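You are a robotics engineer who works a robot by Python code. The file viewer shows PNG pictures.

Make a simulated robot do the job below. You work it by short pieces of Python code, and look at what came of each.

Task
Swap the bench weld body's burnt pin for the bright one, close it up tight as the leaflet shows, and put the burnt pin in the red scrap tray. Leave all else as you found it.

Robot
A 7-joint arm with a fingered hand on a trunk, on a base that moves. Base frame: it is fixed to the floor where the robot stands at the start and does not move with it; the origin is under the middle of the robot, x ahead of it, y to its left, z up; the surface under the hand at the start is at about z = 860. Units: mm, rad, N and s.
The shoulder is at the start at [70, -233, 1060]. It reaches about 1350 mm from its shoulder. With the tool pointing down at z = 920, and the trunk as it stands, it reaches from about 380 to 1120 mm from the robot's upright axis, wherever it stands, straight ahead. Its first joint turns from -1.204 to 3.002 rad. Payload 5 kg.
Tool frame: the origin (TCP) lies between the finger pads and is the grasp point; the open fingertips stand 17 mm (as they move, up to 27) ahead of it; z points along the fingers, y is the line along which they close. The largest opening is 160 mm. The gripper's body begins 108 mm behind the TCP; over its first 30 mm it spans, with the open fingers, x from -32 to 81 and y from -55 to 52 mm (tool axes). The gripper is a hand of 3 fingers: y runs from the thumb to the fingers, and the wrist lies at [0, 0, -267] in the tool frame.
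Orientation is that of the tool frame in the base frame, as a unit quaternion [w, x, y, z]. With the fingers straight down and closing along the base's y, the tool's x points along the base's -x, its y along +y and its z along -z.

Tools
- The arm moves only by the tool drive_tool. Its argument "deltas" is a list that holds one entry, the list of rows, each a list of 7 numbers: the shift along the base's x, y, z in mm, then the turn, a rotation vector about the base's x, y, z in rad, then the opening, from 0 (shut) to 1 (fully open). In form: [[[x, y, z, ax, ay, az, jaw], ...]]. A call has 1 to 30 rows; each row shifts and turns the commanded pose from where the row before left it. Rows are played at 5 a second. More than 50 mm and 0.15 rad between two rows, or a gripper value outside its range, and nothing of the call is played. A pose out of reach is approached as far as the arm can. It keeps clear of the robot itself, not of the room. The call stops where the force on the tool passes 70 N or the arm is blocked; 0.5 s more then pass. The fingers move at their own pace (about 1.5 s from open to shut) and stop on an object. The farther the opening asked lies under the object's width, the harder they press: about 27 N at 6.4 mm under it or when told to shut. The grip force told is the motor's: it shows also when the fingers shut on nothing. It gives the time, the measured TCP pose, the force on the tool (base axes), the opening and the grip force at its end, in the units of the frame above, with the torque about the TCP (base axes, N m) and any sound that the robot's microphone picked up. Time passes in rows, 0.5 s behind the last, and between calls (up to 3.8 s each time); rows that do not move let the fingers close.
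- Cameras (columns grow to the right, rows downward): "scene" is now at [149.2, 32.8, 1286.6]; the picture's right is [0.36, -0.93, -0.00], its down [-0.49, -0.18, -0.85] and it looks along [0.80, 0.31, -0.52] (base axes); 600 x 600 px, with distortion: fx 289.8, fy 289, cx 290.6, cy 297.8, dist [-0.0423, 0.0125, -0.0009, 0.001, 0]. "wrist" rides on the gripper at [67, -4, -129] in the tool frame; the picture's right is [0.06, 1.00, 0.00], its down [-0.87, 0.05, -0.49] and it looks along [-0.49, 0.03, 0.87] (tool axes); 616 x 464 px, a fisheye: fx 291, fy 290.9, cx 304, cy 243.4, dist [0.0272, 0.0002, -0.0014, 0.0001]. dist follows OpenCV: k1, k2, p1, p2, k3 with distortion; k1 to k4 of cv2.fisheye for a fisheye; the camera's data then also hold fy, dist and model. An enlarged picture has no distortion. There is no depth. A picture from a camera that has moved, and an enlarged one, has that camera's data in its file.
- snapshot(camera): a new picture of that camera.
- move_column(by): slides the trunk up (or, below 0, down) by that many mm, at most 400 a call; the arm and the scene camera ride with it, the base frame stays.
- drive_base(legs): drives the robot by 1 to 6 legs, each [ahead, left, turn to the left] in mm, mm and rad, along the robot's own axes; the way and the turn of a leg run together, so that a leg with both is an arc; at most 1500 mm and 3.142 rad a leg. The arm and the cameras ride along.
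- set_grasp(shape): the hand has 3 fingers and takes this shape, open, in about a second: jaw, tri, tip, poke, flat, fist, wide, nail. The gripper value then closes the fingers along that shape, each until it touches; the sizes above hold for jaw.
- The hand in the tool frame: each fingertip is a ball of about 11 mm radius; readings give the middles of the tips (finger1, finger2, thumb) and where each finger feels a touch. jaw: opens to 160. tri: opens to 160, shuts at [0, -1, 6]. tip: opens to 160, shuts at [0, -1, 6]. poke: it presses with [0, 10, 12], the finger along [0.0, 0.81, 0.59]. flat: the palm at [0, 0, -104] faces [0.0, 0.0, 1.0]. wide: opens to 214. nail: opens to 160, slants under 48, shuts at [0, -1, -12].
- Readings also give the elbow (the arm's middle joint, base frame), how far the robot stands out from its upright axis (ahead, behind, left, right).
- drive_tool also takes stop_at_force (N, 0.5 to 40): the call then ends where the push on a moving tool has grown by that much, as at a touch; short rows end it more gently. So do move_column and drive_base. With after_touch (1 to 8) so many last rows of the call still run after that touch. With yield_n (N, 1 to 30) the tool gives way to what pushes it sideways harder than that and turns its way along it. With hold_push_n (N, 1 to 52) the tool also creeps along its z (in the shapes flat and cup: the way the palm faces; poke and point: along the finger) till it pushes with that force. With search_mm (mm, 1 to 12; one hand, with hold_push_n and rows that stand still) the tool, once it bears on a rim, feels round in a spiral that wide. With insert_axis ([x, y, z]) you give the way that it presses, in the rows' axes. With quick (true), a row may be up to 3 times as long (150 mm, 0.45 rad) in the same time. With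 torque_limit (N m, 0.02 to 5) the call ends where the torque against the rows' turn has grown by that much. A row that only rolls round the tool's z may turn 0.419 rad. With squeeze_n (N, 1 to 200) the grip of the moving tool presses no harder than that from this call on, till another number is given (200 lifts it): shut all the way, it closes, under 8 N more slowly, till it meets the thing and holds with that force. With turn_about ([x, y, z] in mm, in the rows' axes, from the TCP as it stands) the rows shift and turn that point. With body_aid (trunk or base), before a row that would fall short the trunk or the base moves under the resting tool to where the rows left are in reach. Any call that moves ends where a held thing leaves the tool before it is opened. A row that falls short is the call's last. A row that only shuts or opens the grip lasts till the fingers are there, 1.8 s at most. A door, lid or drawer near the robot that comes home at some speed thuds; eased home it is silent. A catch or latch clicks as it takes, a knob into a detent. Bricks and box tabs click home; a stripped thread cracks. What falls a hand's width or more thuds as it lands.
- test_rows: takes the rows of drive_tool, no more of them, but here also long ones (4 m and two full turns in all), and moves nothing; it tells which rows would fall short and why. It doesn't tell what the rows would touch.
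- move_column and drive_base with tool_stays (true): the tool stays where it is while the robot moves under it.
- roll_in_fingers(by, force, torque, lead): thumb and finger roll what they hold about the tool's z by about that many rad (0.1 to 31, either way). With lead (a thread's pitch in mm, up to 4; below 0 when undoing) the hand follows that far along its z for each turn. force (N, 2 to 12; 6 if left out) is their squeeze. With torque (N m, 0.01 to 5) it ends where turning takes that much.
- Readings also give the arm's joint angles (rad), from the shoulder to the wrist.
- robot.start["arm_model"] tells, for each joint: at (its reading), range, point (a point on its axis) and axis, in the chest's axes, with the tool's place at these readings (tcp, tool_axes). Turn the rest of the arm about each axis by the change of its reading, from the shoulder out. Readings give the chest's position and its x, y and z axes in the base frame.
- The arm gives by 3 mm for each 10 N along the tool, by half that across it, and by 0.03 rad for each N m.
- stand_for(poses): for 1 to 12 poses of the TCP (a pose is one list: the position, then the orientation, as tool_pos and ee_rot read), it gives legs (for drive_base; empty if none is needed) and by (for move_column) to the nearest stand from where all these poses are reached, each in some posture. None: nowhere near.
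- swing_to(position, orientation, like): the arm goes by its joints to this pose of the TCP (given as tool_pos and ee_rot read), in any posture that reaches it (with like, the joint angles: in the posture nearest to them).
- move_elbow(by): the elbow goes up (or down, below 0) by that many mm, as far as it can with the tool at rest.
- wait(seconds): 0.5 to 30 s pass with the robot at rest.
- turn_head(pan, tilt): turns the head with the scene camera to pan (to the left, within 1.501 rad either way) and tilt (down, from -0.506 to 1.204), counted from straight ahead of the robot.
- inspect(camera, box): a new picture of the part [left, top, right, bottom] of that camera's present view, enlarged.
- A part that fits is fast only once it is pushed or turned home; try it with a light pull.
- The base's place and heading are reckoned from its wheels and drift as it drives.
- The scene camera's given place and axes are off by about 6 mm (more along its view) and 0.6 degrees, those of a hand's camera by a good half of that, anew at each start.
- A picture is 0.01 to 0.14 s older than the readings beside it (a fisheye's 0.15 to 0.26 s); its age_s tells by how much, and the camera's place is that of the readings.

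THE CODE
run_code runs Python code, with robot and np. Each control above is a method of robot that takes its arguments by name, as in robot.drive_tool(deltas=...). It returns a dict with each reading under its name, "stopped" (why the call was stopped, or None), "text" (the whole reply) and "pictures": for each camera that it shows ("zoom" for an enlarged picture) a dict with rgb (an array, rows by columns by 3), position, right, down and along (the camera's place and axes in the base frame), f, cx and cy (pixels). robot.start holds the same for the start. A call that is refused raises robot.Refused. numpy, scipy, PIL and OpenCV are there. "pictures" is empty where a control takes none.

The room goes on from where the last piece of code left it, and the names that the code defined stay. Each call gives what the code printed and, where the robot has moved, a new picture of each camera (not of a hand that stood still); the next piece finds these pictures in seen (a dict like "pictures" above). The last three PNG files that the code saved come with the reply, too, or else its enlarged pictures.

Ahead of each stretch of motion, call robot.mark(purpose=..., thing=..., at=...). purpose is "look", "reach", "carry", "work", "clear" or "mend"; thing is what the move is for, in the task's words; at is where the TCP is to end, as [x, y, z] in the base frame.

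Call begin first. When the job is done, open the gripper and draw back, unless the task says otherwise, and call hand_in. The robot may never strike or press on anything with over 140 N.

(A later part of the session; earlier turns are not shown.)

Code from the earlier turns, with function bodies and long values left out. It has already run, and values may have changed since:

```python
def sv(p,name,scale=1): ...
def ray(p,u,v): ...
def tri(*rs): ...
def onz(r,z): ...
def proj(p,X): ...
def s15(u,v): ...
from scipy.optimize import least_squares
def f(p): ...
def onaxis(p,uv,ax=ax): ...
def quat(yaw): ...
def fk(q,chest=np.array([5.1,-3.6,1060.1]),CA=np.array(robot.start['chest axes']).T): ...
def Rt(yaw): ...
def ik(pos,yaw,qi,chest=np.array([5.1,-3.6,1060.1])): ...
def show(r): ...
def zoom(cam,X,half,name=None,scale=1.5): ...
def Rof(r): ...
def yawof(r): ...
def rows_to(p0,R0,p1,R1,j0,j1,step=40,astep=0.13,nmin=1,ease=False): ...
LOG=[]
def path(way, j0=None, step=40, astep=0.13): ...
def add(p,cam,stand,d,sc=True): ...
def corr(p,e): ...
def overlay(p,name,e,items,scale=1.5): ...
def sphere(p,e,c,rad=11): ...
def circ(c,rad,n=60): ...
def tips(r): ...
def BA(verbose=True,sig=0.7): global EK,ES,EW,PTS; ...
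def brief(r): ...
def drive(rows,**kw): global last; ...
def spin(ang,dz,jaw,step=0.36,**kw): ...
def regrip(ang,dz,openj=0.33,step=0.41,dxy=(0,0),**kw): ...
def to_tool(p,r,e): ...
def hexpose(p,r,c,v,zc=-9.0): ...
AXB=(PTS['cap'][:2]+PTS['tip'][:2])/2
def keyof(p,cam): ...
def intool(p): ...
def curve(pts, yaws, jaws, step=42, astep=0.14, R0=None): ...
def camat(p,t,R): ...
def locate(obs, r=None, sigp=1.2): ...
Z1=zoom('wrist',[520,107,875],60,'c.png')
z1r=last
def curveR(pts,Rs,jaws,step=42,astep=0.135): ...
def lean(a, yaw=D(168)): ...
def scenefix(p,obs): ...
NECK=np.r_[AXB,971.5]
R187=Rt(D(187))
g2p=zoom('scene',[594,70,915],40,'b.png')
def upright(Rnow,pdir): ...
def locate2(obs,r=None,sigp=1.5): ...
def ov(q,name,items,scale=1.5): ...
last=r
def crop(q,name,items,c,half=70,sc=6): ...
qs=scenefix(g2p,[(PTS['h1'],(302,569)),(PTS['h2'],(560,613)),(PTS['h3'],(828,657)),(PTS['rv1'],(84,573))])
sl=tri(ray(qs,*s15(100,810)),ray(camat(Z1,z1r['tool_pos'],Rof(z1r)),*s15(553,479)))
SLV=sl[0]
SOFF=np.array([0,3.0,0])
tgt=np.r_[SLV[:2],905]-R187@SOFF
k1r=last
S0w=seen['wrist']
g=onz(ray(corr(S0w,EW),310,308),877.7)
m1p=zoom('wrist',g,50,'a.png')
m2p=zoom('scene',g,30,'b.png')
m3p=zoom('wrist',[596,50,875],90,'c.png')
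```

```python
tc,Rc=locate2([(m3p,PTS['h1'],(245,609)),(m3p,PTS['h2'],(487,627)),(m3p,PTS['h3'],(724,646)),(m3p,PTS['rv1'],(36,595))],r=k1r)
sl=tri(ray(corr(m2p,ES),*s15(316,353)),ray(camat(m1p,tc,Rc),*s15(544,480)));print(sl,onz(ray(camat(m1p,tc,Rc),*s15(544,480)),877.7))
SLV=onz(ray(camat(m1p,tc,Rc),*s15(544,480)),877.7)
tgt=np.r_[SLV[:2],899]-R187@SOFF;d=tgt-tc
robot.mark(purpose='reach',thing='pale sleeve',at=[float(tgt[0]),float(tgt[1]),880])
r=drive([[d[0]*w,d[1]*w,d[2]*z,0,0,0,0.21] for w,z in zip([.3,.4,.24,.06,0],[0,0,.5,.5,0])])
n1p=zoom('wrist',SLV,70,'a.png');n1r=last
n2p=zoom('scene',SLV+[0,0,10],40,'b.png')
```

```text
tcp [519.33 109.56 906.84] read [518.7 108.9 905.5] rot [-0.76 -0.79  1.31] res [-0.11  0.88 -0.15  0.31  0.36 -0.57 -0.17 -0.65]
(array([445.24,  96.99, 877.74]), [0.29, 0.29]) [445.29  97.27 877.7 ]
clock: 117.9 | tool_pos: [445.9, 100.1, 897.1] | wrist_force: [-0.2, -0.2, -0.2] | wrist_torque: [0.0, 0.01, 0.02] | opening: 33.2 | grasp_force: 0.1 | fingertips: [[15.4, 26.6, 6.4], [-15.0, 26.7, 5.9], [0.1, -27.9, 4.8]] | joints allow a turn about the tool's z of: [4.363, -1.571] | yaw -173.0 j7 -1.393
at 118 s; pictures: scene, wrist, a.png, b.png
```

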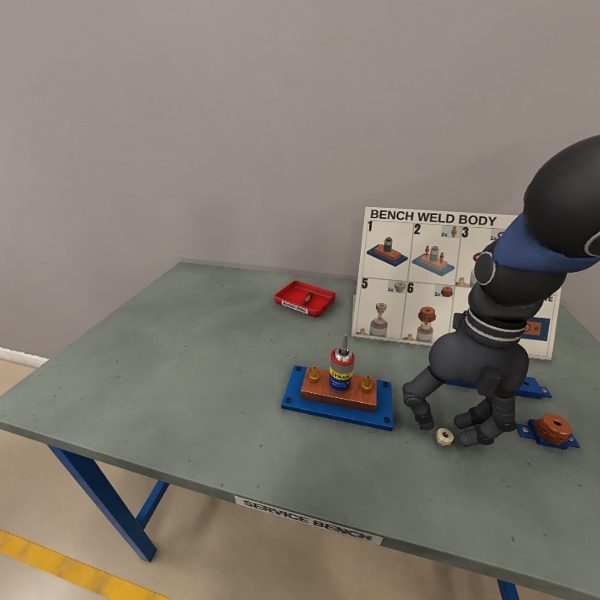

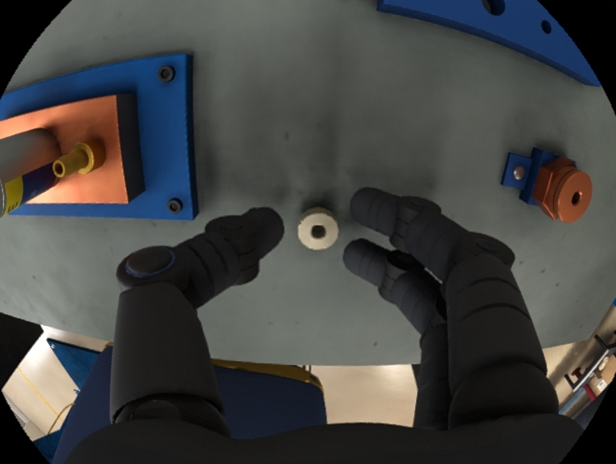

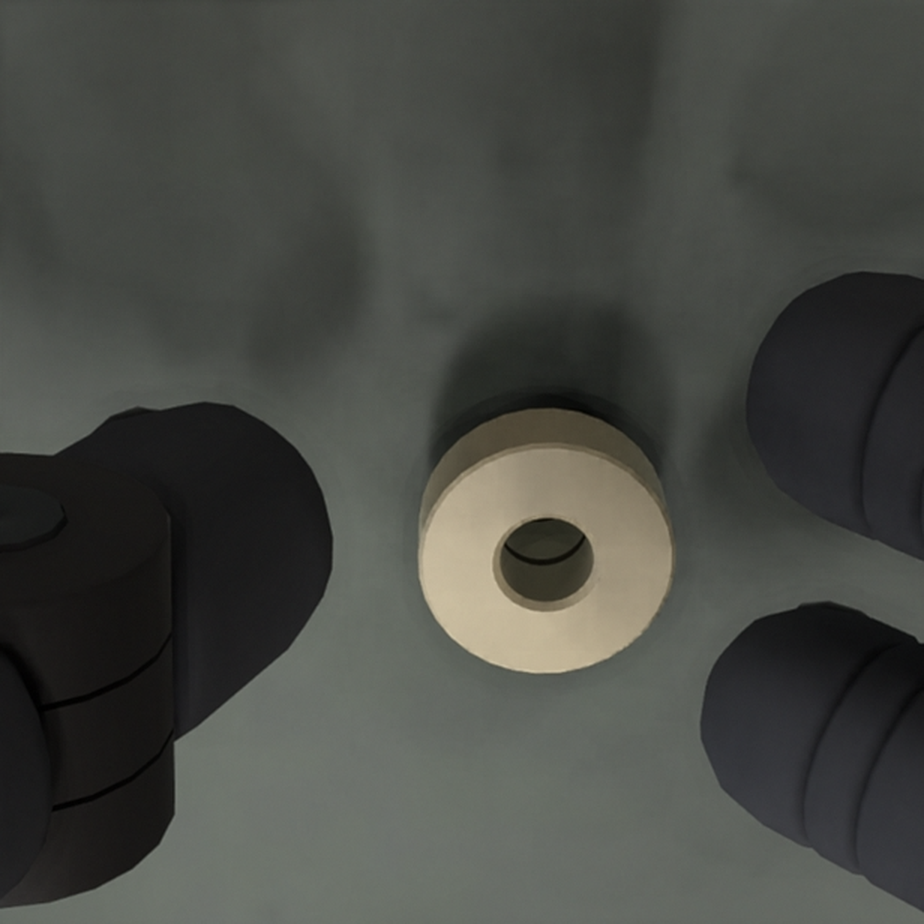

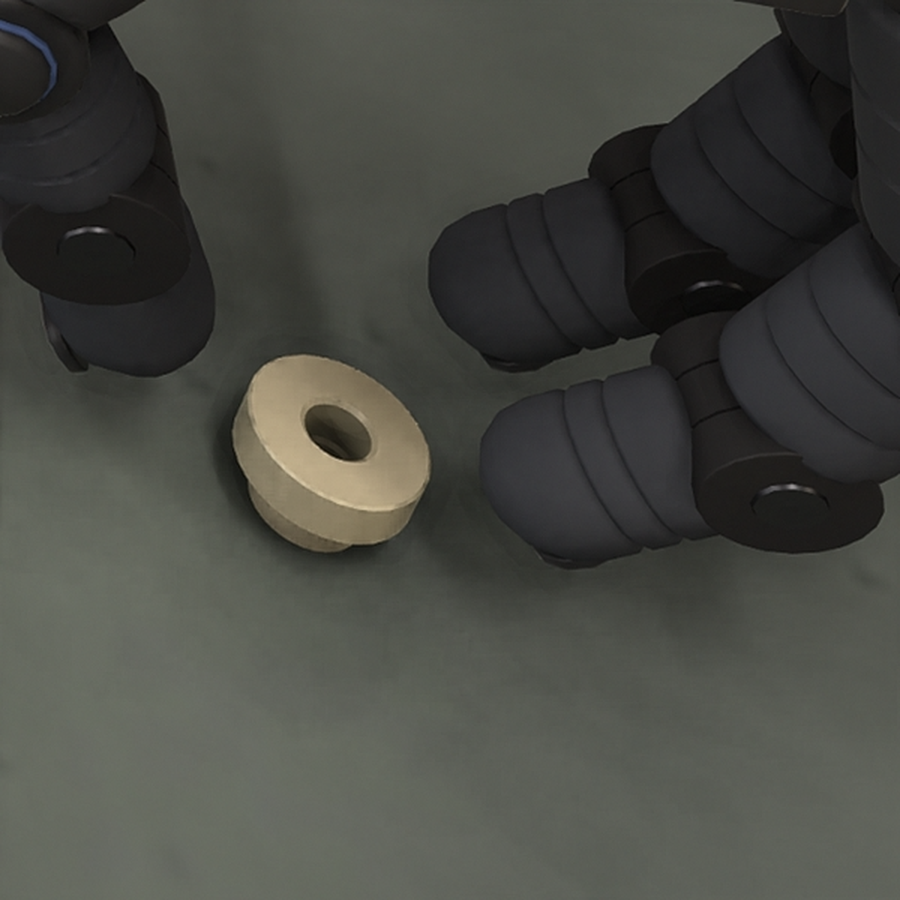

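```python
T=intool(n1p)
for z in(19,20,21,22):
    print(z,onz(ray(T,*s15(544,562)),z),np.linalg.norm(onz(ray(T,*s15(418,558)),z)-onz(ray(T,*s15(675,562)),z)))
print(onz(ray(corr(n2p,ES),*s15(338,430)),877.7),onz(ray(corr(m2p,ES),*s15(316,353)),877.7))
n1q=zoom('wrist',SLV,70,'a.png')
n2q=zoom('scene',SLV+[0,0,10],40,'b.png')
```

```text
19 [-7.13  2.65 19.  ] 23.376279872216276
20 [-7.64  2.74 20.  ] 23.53451843806808
21 [-8.15  2.83 21.  ] 23.692757003919887
22 [-8.65  2.91 22.  ] 23.850995569771698
[442.02  96.58 877.7 ] [445.31  96.68 877.7 ]
at 118 s; pictures: a.png, b.png
```

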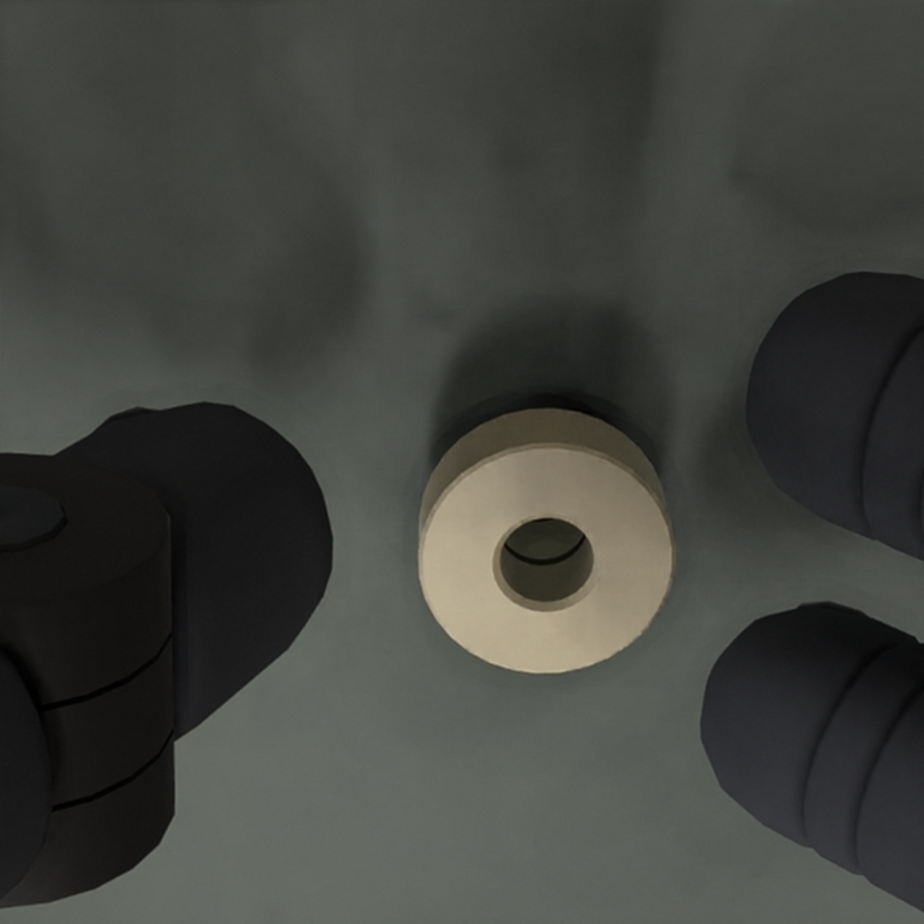

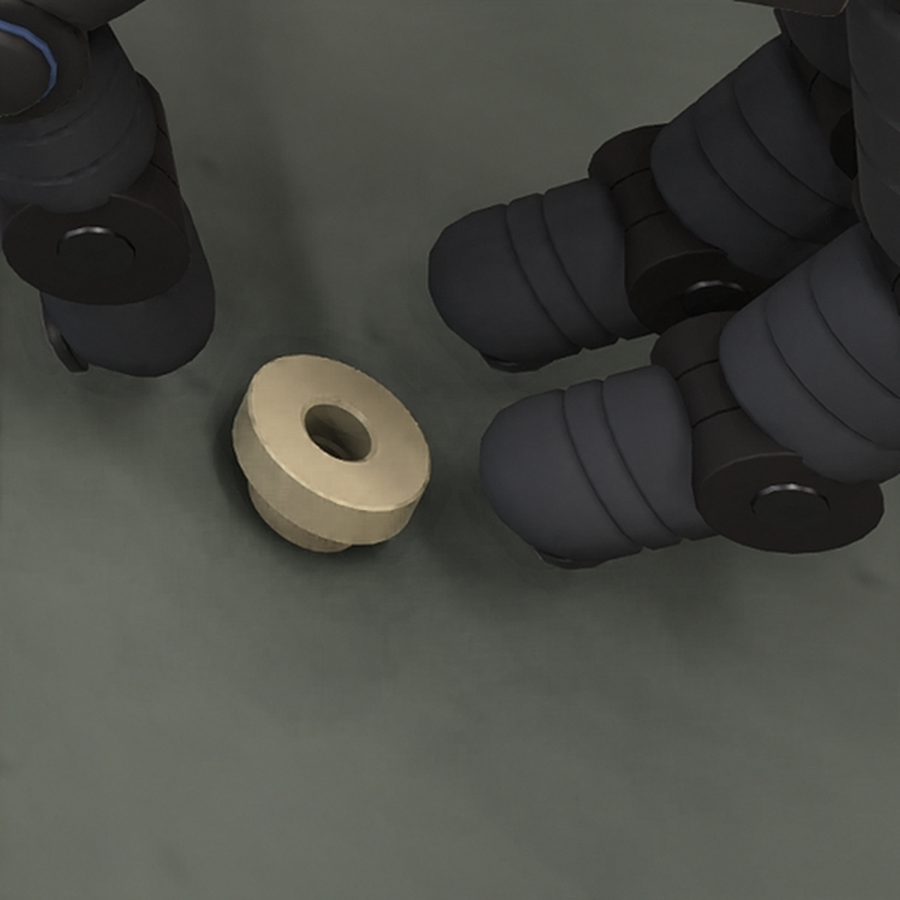

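```python
robot.mark(purpose='reach',thing='pale sleeve',at=[441.6,100,880])
r=drive([[-2.4,-0.2,-6,0,0,0,0.21],[-1.3,-0.1,-7,0,0,0,0.21],[0,0,-4.5,0,0,0,0.2],[0,0,0,0,0,0,0.2],[0,0,0,0,0,0,0.2]])
o1p=zoom('wrist',[442,97,877],70,'a.png');o1r=last
o2p=zoom('scene',[442,97,880],40,'b.png')
```

```text
clock: 119.0 | tool_pos: [441.8, 100.5, 880.6] | wrist_force: [-0.5, -0.1, -0.1] | mean force: [0.28, -0.11, -0.33] | wrist_torque: [0.0, -0.02, 0.0] | opening: 32.4 | grasp_force: 0.1 | fingertips: [[14.1, 26.3, 6.4], [-15.2, 25.3, 6.6], [0.1, -27.9, 4.8]] | joints allow a turn about the tool's z of: [4.363, -1.571] | yaw -173.0 j7 -1.377
at 119 s; pictures: scene, wrist, a.png, b.png
```

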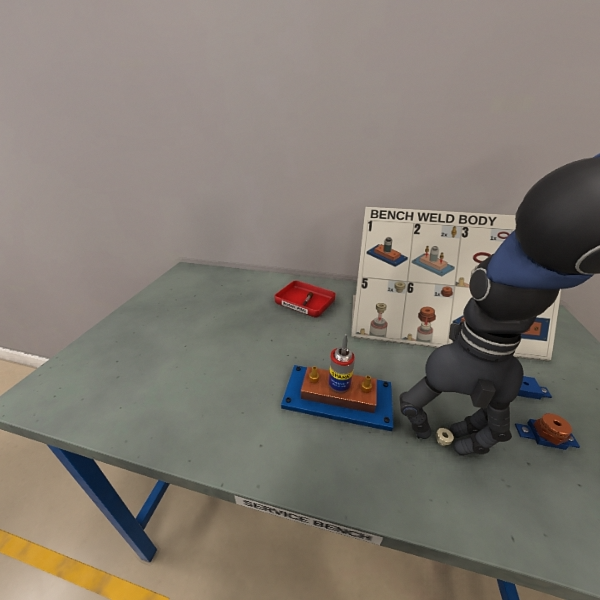

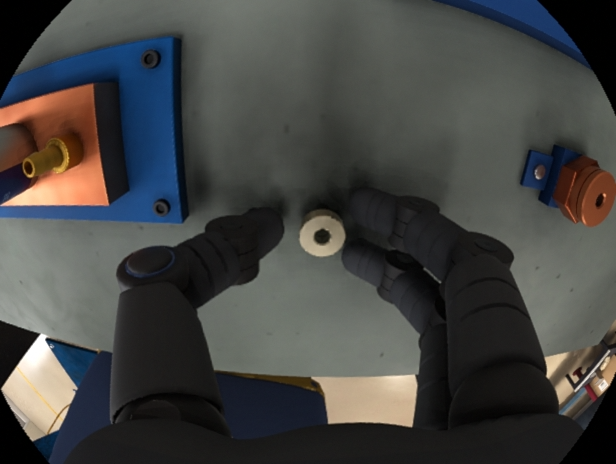

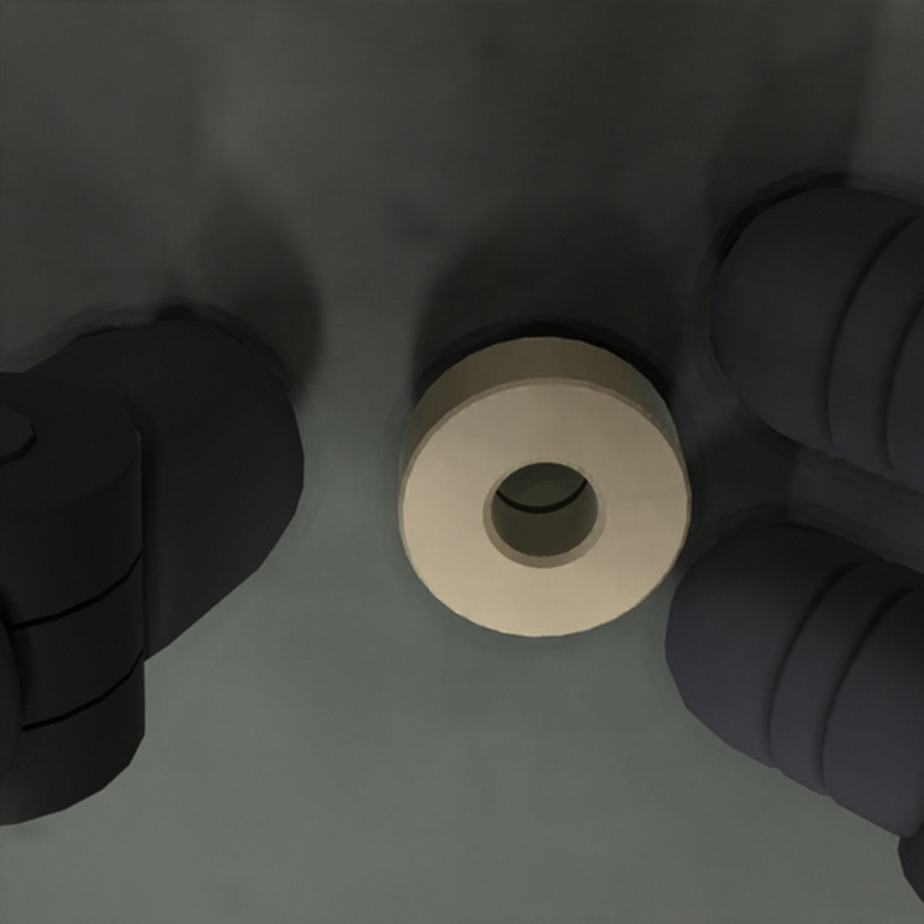

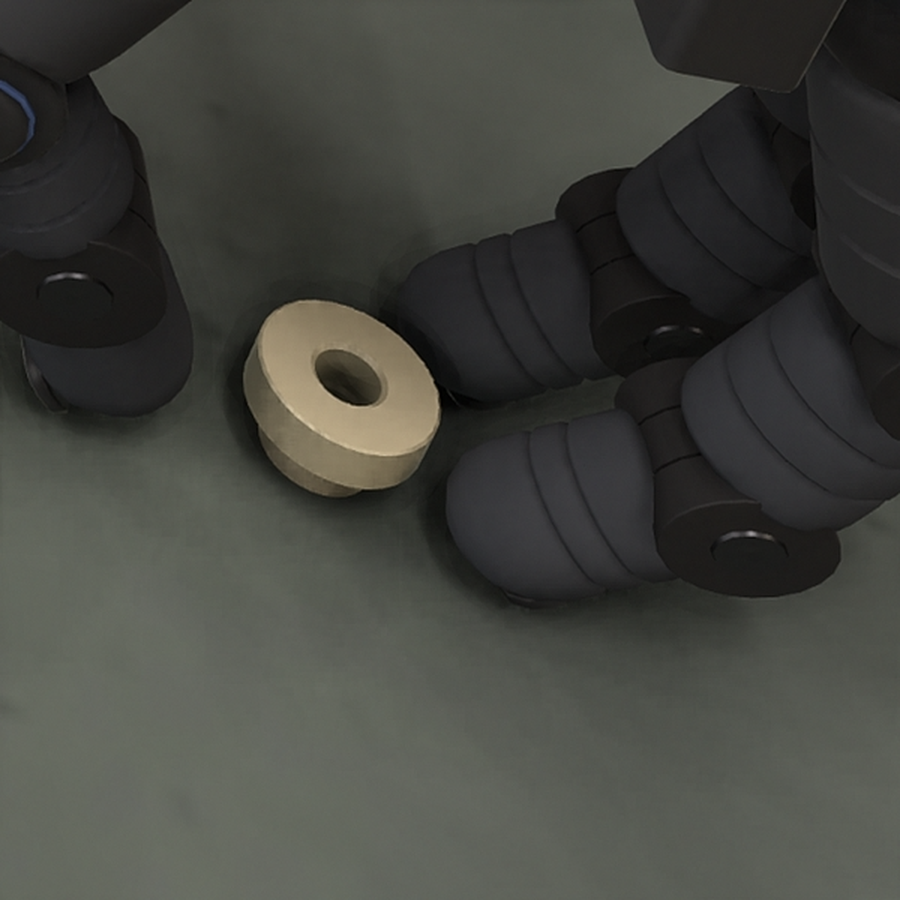

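```python
T=intool(o1p)
for z in(1,2,3,4):
    print(z,onz(ray(T,*s15(544,513)),z),np.linalg.norm(onz(ray(T,*s15(398,510)),z)-onz(ray(T,*s15(691,512)),z)))
c=onz(ray(T,*s15(544,513)),2.5);d=R187@np.array([c[0]-0.0,c[1]-3.2,0])+[0,0,-0.3];print(d)
robot.mark(purpose='reach',thing='pale sleeve',at=[441,100,880])
r=drive([[*d,0,0,0,0.17],[0,0,0,0,0,0,0],[0,0,0,0,0,0,0],[0,0,0,0,0,0,0]],squeeze_n=10)
if 12<r['opening']<19:
    robot.mark(purpose='carry',thing='pale sleeve',at=[469,276,1040])
    r=drive([[0,0,6,0,0,0,0],[0,0,12,0,0,0,0],[0,0,14,0,0,0,0],[0,0,0,0,0,0,0]])
p1p=zoom('wrist',np.array(last['tool_pos'])+[0,-3,-8],70,'a.png');p1r=last
p2p=zoom('scene',np.array(last['tool_pos'])+[0,-3,-8],35,'b.png')
```

```text
1 [-0.79  3.51  1.  ] 23.43808750114817
2 [-1.32  3.61  2.  ] 23.618758386692512
3 [-1.85  3.72  3.  ] 23.79942927223685
4 [-2.37  3.82  4.  ] 23.980100157781198
[-1.51 -0.65 -0.3 ]
clock: 120.9 | tool_pos: [440.3, 99.0, 878.9] | wrist_force: [0.4, 0.1, 0.5] | mean force: [-0.17, -0.01, 0.25] | wrist_torque: [0.0, 0.0, -0.03] | opening: 13.3 | grasp_force: 7.9 | fingertips: [[14.8, 14.3, 6.1], [-14.5, 16.5, 6.1], [0.3, -20.5, 4.6]] | touch: [[8.5, 8.3, 5.8], [-8.8, 9.0, 5.4], [-0.8, -9.5, 4.4]] | joints allow a turn about the tool's z of: [4.363, -1.571] | yaw -173.0 j7 -1.374
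clock: 122.0 | tool_pos: [441.7, 99.2, 910.1] | wrist_force: [-0.2, -0.5, -1.1] | wrist_torque: [0.01, -0.04, -0.01] | opening: 13.9 | grasp_force: 10.0 | fingertips: [[14.8, 14.3, 6.1], [-14.5, 16.5, 6.1], [0.1, -21.2, 3.7]] | touch: [[9.2, 8.2, 5.8], [-10.2, 8.8, 6.2], [-2.0, -10.2, 4.2]] | joints allow a turn about the tool's z of: [4.363, -1.571] | yaw -172.9 j7 -1.393
at 122 s; pictures: scene, wrist, a.png, b.png
```

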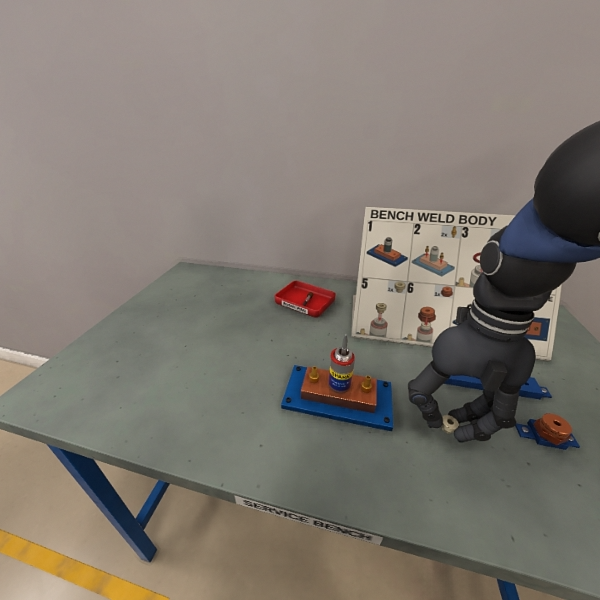

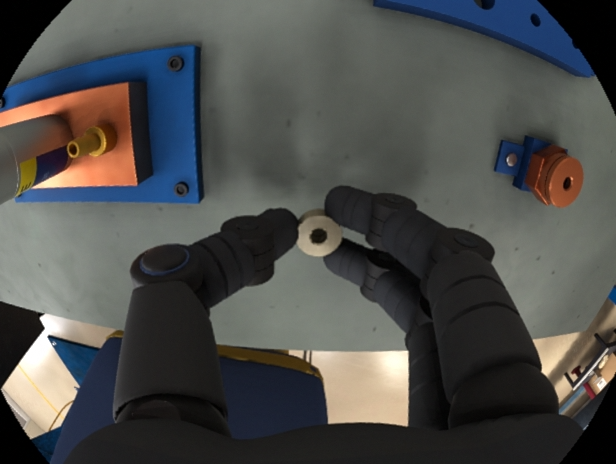

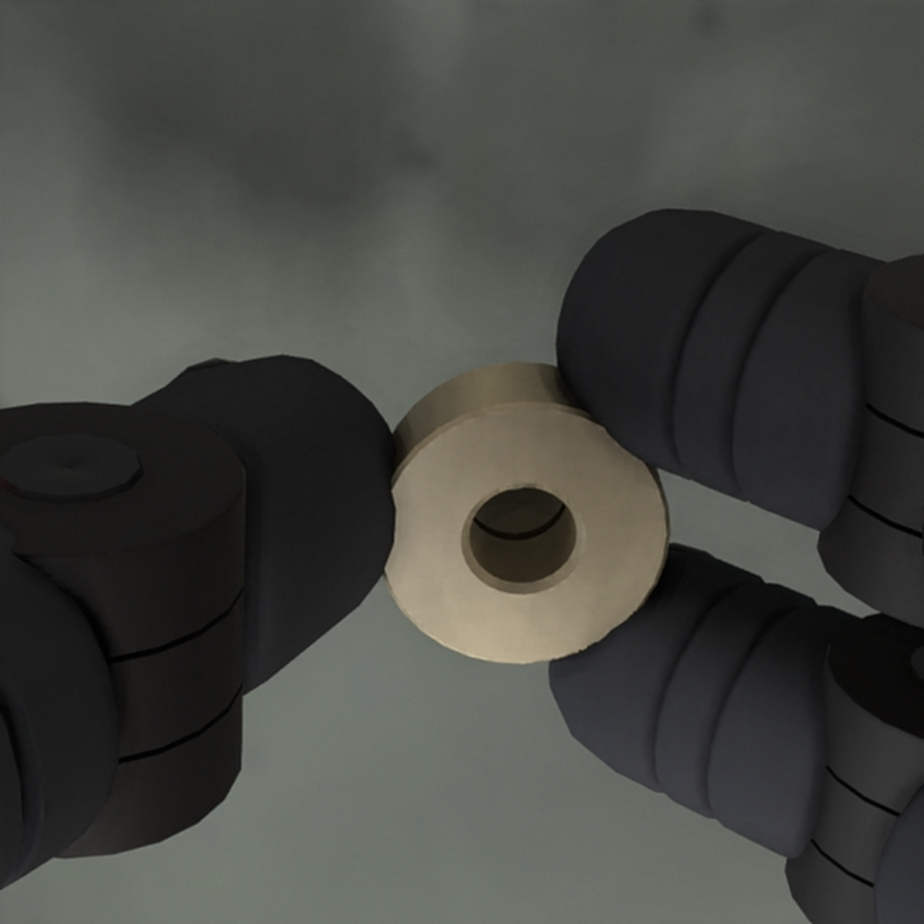

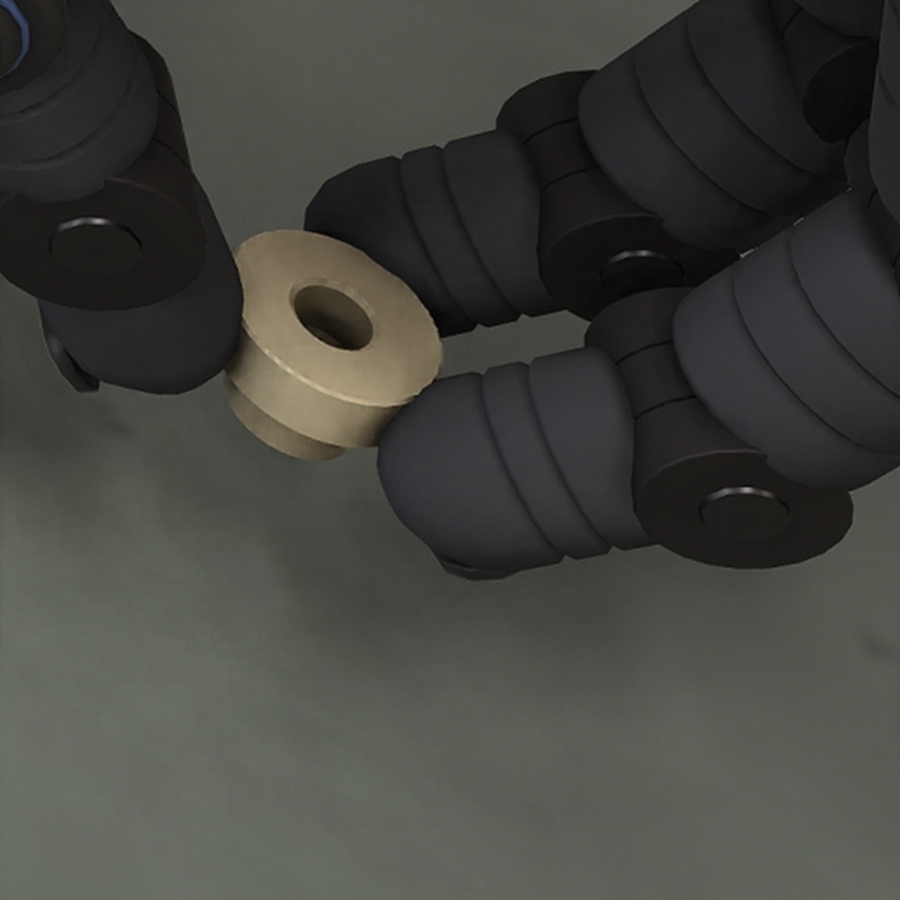

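```python
def circ3(c,ax,r,n=720):
    ax=ax/np.linalg.norm(ax);a=np.cross(ax,[0,1,0]);a/=np.linalg.norm(a);b=np.cross(ax,a);t=np.linspace(0,2*np.pi,n)[:,None]
    return c+r*(np.cos(t)*a+np.sin(t)*b)
def projn(p,X):
    v=X-p['position'];z=v@p['along'];return np.c_[p['cx']+p['f']*(v@p['right'])/z,p['cy']+p['f']*(v@p['down'])/z]
def cdist(p,C,uv):
    Q=projn(p,C);u=np.array(s15(*uv));i=min(np.argmin(((Q-u)**2).sum(1)),len(Q)-2);tg=Q[i+1]-Q[i];tg/=np.linalg.norm(tg);w=u-Q[i];return tg[0]*w[1]-tg[1]*w[0]
def fitrev(obs,c0,ax0,free=None,sig=1.5):
    # obs: (camera, depth along the axis, radius, pixels); free: a camera whose place may shift
    def f(x):
        c=x[:3];ax=np.array([x[3],x[4],ax0[2]]);ax/=np.linalg.norm(ax);res=[]
        for p,h,r,uvs in obs:
            C=circ3(c+h*ax+(x[5:8] if p is free else 0),ax,r);res+=[cdist(p,C,uv) for uv in uvs]
        return np.r_[res,x[5:8]/sig]
    s=least_squares(f,np.r_[c0,ax0[:2],0,0,0],x_scale=[1,1,1,.02,.02,1,1,1],diff_step=None,loss='soft_l1')
    sd=np.sqrt(np.diag(np.linalg.inv(s.jac.T@s.jac)));ax=np.array([s.x[3],s.x[4],ax0[2]]);ax/=np.linalg.norm(ax)
    print('c',s.x[:3],'tilt',np.degrees(ax[:2]),'sd',sd[:3],np.degrees(sd[3:5]),'off',s.x[5:],'res',s.fun);return s.x[:3],ax
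Tw=intool(p1p);Ts=to_tool(p2p,p1r,ES)
c,ax=fitrev([(Tw,0.3,11.85,[(668,535),(600,645),(520,663),(450,646),(405,607),(530,402),(450,422)]),(Tw,8.6,11.85,[(520,363),(450,380),(410,413)]),
 (Ts,0.3,11.85,[(283,229),(250,240),(443,350),(270,355),(330,393),(390,406)]),(Ts,8.6,11.85,[(240,390),(300,432),(370,447)]),(Ts,17.3,7.3,[(240,420),(280,450),(320,459)])],np.array([-1,2,2.]),np.array([0,0,1.]),free=Ts)
```

```text
c [-1.51  2.21  2.68] tilt [-2.12 -2.2 ] sd [0.39 0.13 0.76] [0.56 0.97] off [ 1.7  -1.13 -2.75] res [ 1.75 -2.11 -0.01  0.51  1.25  1.13 -0.26  0.07 -0.68  0.05 -1.75  0.27
 -0.6  -0.18  0.09 -0.43  0.05  0.83  0.95 -1.2  -0.85 -0.37  1.13 -0.75
 -1.83]
at 122 s; pictures: none, as the robot has not moved
```

```python
sc_,sax=c,ax
RS=upright(R187,sax);sb=sc_+sax*17.3;tgt=np.r_[AXB,1007.3+9]-RS@sb;print(tgt)
robot.mark(purpose='carry',thing='pale sleeve',at=[float(tgt[0]),float(tgt[1]),983])
r=drive(curveR([[450,140,1000],[463,225,1044],tgt],[R187,RS,RS],[0]*4,step=30,astep=0.1)+[[0,0,0,0,0,0,0]]*2);CMDR=RS
q1p=zoom('wrist',[469.3,272.8,1010],90,'a.png');q1r=last
q2p=zoom('scene',[469.3,272.8,1005],45,'b.png')
```

```text
[ 470.36  275.28 1036.24]
clock: 124.6 | tool_pos: [469.8, 276.2, 1038.5] | wrist_force: [0.1, 0.8, 0.1] | mean force: [-0.24, 0.28, -0.29] | wrist_torque: [0.01, 0.0, 0.01] | opening: 13.8 | grasp_force: 10.5 | fingertips: [[14.8, 14.3, 6.1], [-14.5, 16.5, 6.1], [0.0, -19.3, 3.7]] | touch: [[9.3, 7.4, 5.9], [-10.2, 8.5, 5.8], [-2.1, -9.3, 4.6]] | joints allow a turn about the tool's z of: [4.363, -1.745] | yaw -173.0 j7 -1.33
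at 125 s; pictures: scene, wrist, a.png, b.png
```

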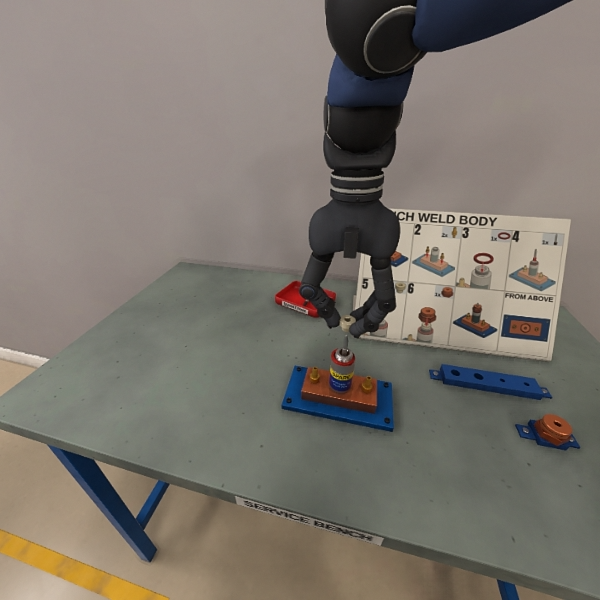

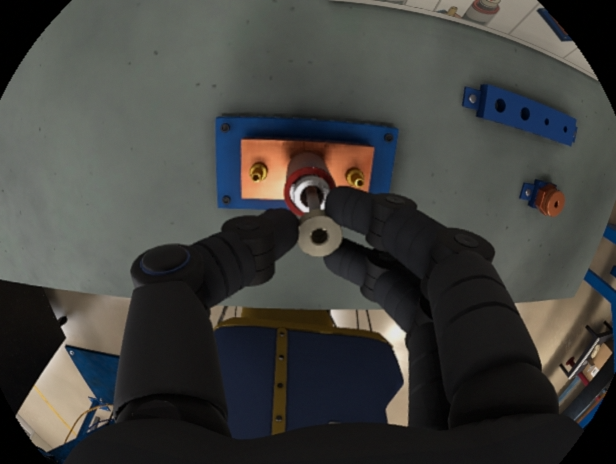

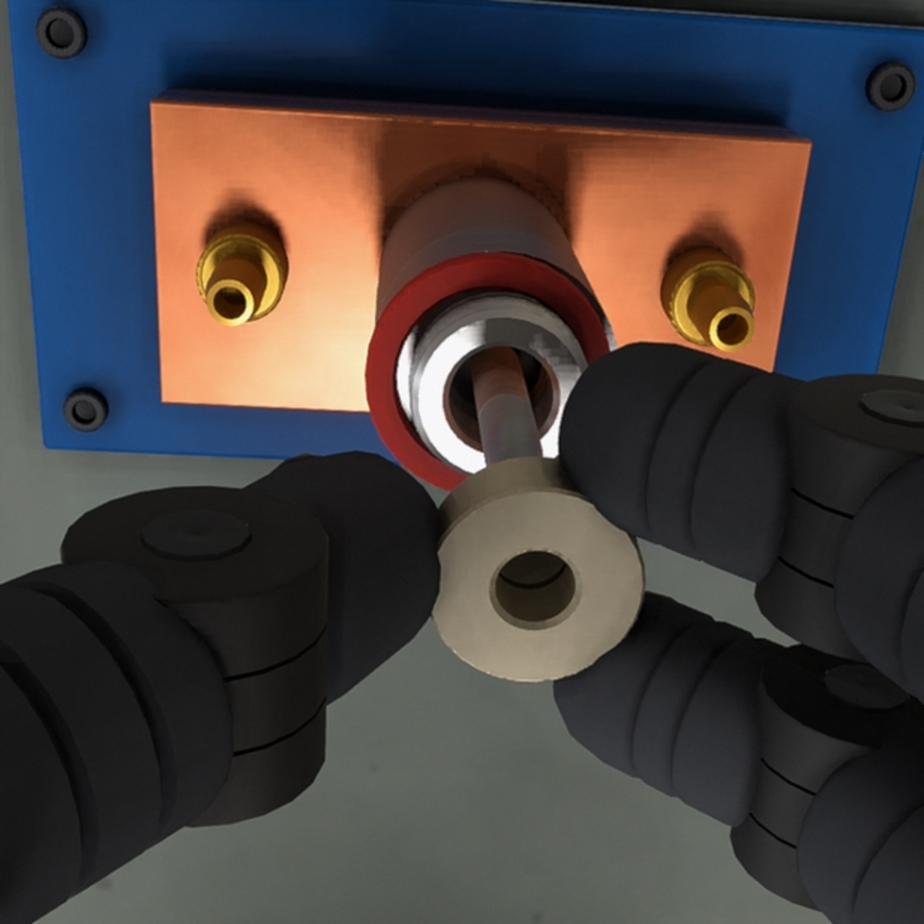

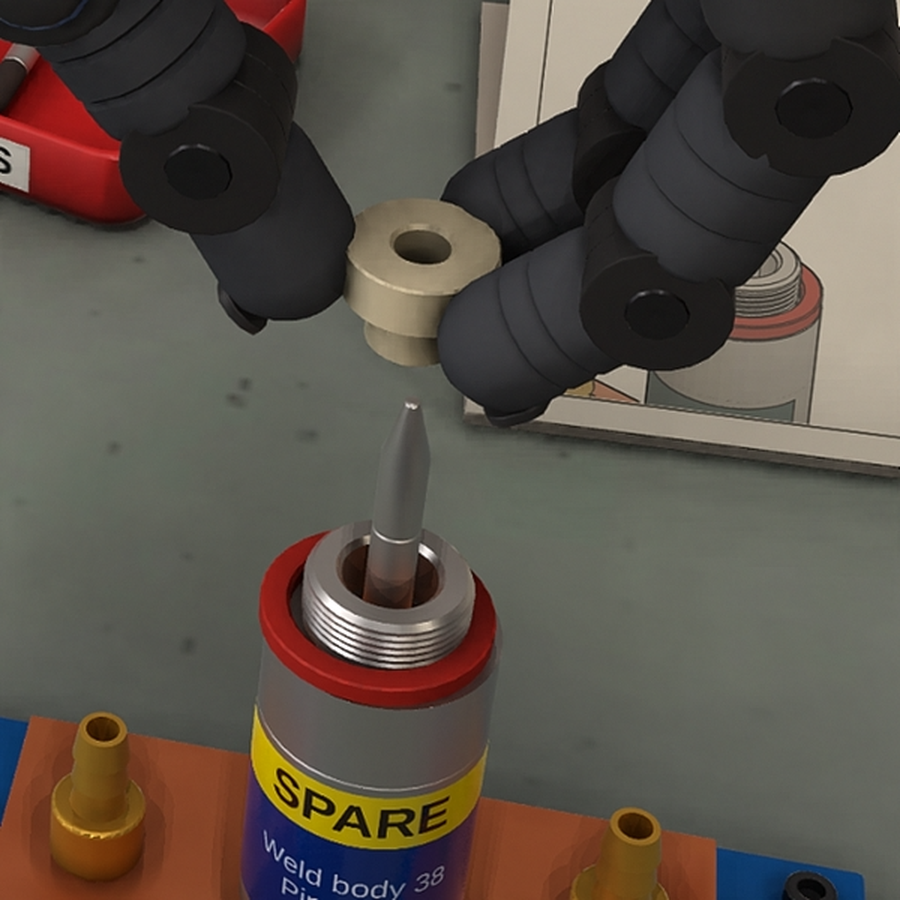

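```python
tc,Rc=locate2([(q1p,PTS['nL'],(229,302)),(q1p,PTS['nR'],(732,328)),(q1p,PTS['cBL'],(150,102)),(q1p,PTS['cBR'],(811,142)),(q1p,PTS['cFL'],(162,401)),(q1p,PTS['bBR'],(891,86)),(q1p,NECK,(501,397))],r=q1r)
qs=scenefix(q2p,[(PTS['nL'],(102,729)),(PTS['nR'],(635,826)),(PTS['cBL'],(30,717)),(NECK,(390,572))])
qw=camat(q1p,tc,Rc)
print(tri(ray(qs,*s15(422,245)),ray(qw,*s15(535,590))),'pin tip',onaxis(qs,s15(412,405),AXB))
c,ax=fitrev([(qw,0.3,11.85,[(644,585),(600,658),(535,682),(470,662),(436,620),(540,491),(470,512)]),(qw,8.6,11.85,[(530,457),(470,474),(445,497)]),
 (qs,0.3,11.85,[(415,198),(370,208),(460,205),(501,255),(365,274),(400,290),(440,296)]),(qs,8.6,11.85,[(350,308),(380,329),(420,337)]),(qs,17.3,7.3,[(366,342),(385,359),(415,366)])],np.r_[AXB,1035.],np.array([0,0,-1.]),free=qs,sig=0.3)
print(c+ax*17.3)
```

```text
tcp [ 470.18  275.51 1039.6 ] read [ 469.8  276.2 1038.5] rot [-3.61 -1.14  3.05] res [ 0.23  0.72 -0.38 -0.58  0.94 -1.37  0.33 -0.91  0.32  1.87  0.27  0.14
 -1.24  0.24]
scene res [-0.15  0.23  0.19  0.01  0.23 -0.06 -0.24 -0.15]
(array([ 469.05,  273.82, 1037.76]), [0.62, 0.62]) pin tip (array([ 469.24,  272.8 , 1006.71]), [0.01, 0.01])
c [ 469.14  272.99 1037.5 ] tilt [1.73 2.02] sd [0.16 0.15 0.31] [0.77 1.12] off [-0.01  1.23  0.07] res [ 0.39  0.45 -0.69  1.65  2.28  2.39  0.55  0.19 -0.79 -0.3  -0.53  1.19
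 -2.61  0.92 -0.38  0.69  0.62 -0.02 -0.07  1.41 -0.4  -1.73 -1.71 -0.02
  4.09  0.23]
[ 469.66  273.6  1020.22]
at 125 s; pictures: none, as the robot has not moved
```

```python
robot.mark(purpose='carry',thing='pale sleeve',at=[470,275,983])
r=drive([[-0.2,-1.1,-4,0,0,0,0]]+[[0,0,-5,0,0,0,0]]*8+[[0,0,-1.5,0,0,0,0],[0,0,0,0,0,0,0]],stop_at_force=2.5)
r1p=zoom('wrist',[469.3,272.8,985],90,'a.png');r1r=last
r2p=zoom('scene',[469.3,272.8,985],35,'b.png')
```

```text
clock: 126.9 | tool_pos: [469.4, 273.4, 989.4] | wrist_force: [-0.4, 0.2, 0.0] | wrist_torque: [0.01, -0.01, 0.0] | opening: 13.8 | grasp_force: 10.5 | fingertips: [[14.8, 14.3, 6.1], [-14.5, 16.5, 6.1], [0.0, -19.3, 3.7]] | touch: [[8.8, 8.2, 6.5], [-10.1, 9.3, 6.0], [-2.9, -9.7, 5.4]] | joints allow a turn about the tool's z of: [4.189, -1.745] | yaw -173.0 j7 -1.283
at 127 s; pictures: scene, wrist, a.png, b.png
```

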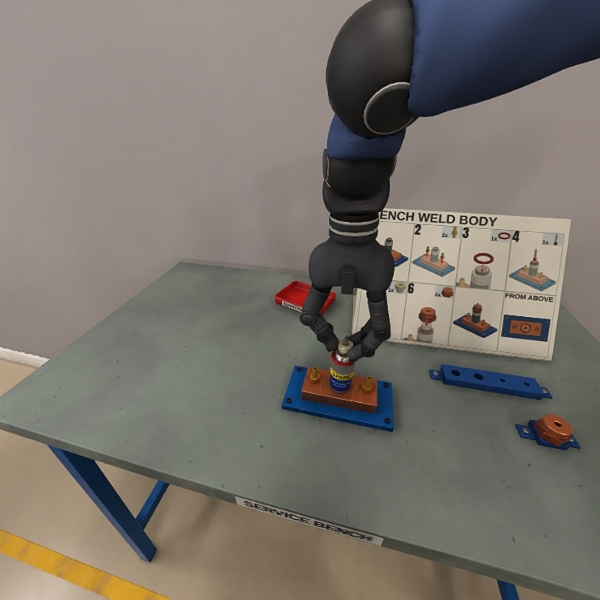

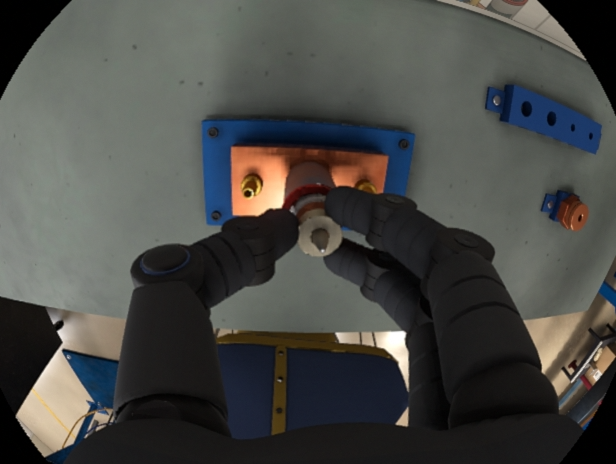

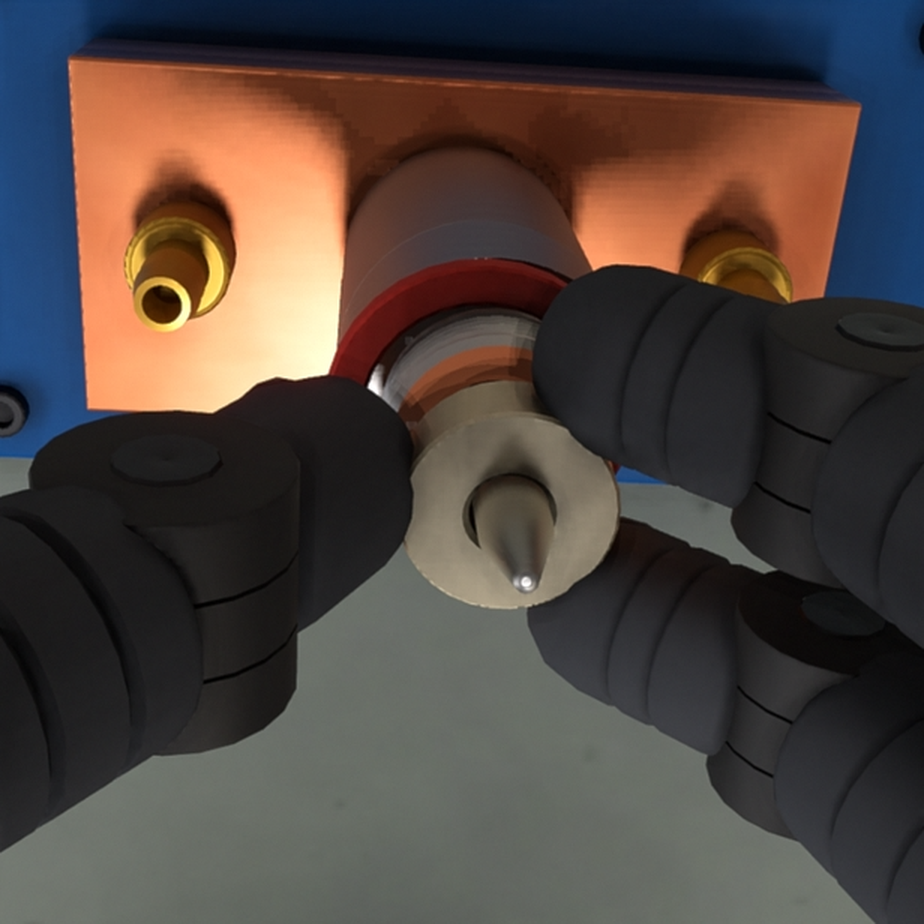

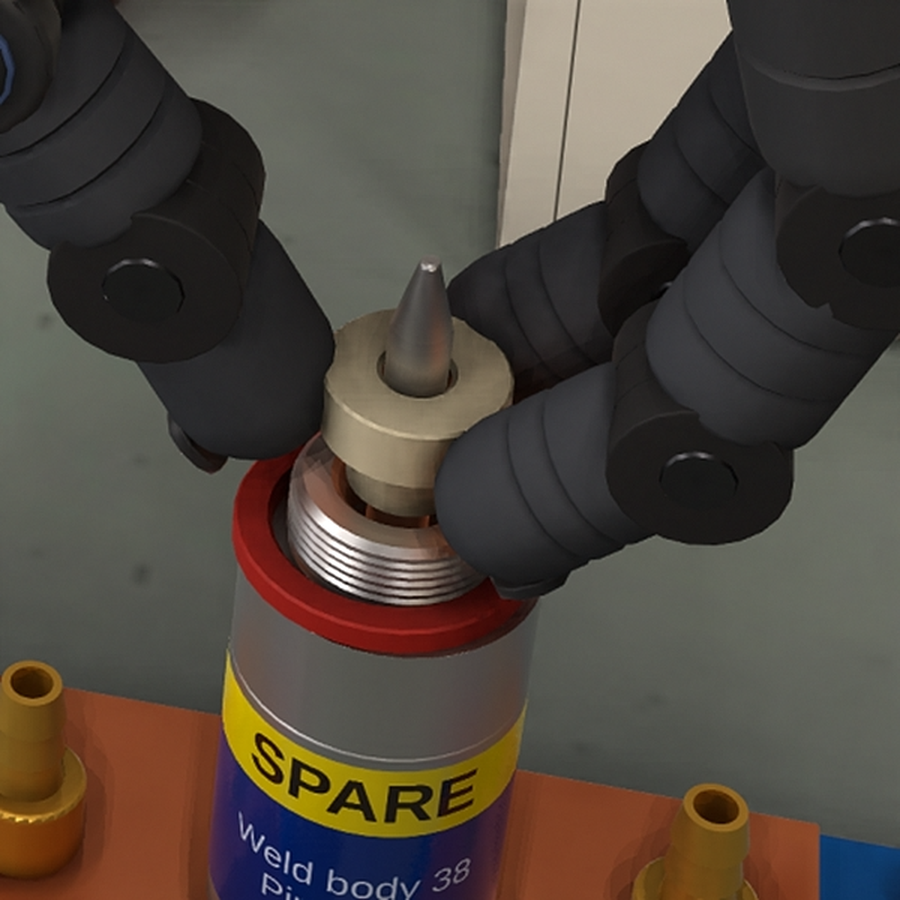

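```python
robot.mark(purpose='carry',thing='pale sleeve',at=[470,274,982])
r=drive([[0,0.3,-1.5,0,0,0,0]]+[[0,0,-2,0,0,0,0]]*3+[[0,0,-1.2,0,0,0,0]]*5,stop_at_force=3)
s1p=zoom('wrist',[469.3,272.8,985],90,'a.png');s1r=last
s2p=zoom('scene',[469.3,272.8,985],35,'b.png')
```

```text
clock: 129.1 | tool_pos: [469.4, 274.8, 980.6] | wrist_force: [0.0, 1.7, 0.3] | wrist_torque: [0.04, 0.01, 0.03] | opening: 13.8 | grasp_force: 9.2 | fingertips: [[14.9, 14.0, 6.0], [-14.5, 16.5, 6.1], [0.0, -19.3, 3.7]] | touch: [[8.8, 8.3, 5.7], [-10.0, 8.8, 5.7], [-1.0, -10.9, 5.6]] | joints allow a turn about the tool's z of: [4.189, -1.745] | stopped in row 8: the force on the tool changed by as much as was asked; the commanded pose now lies on the row's line, as far along as the tool got | yaw -172.9 j7 -1.274
at 129 s; pictures: scene, wrist, a.png, b.png
```

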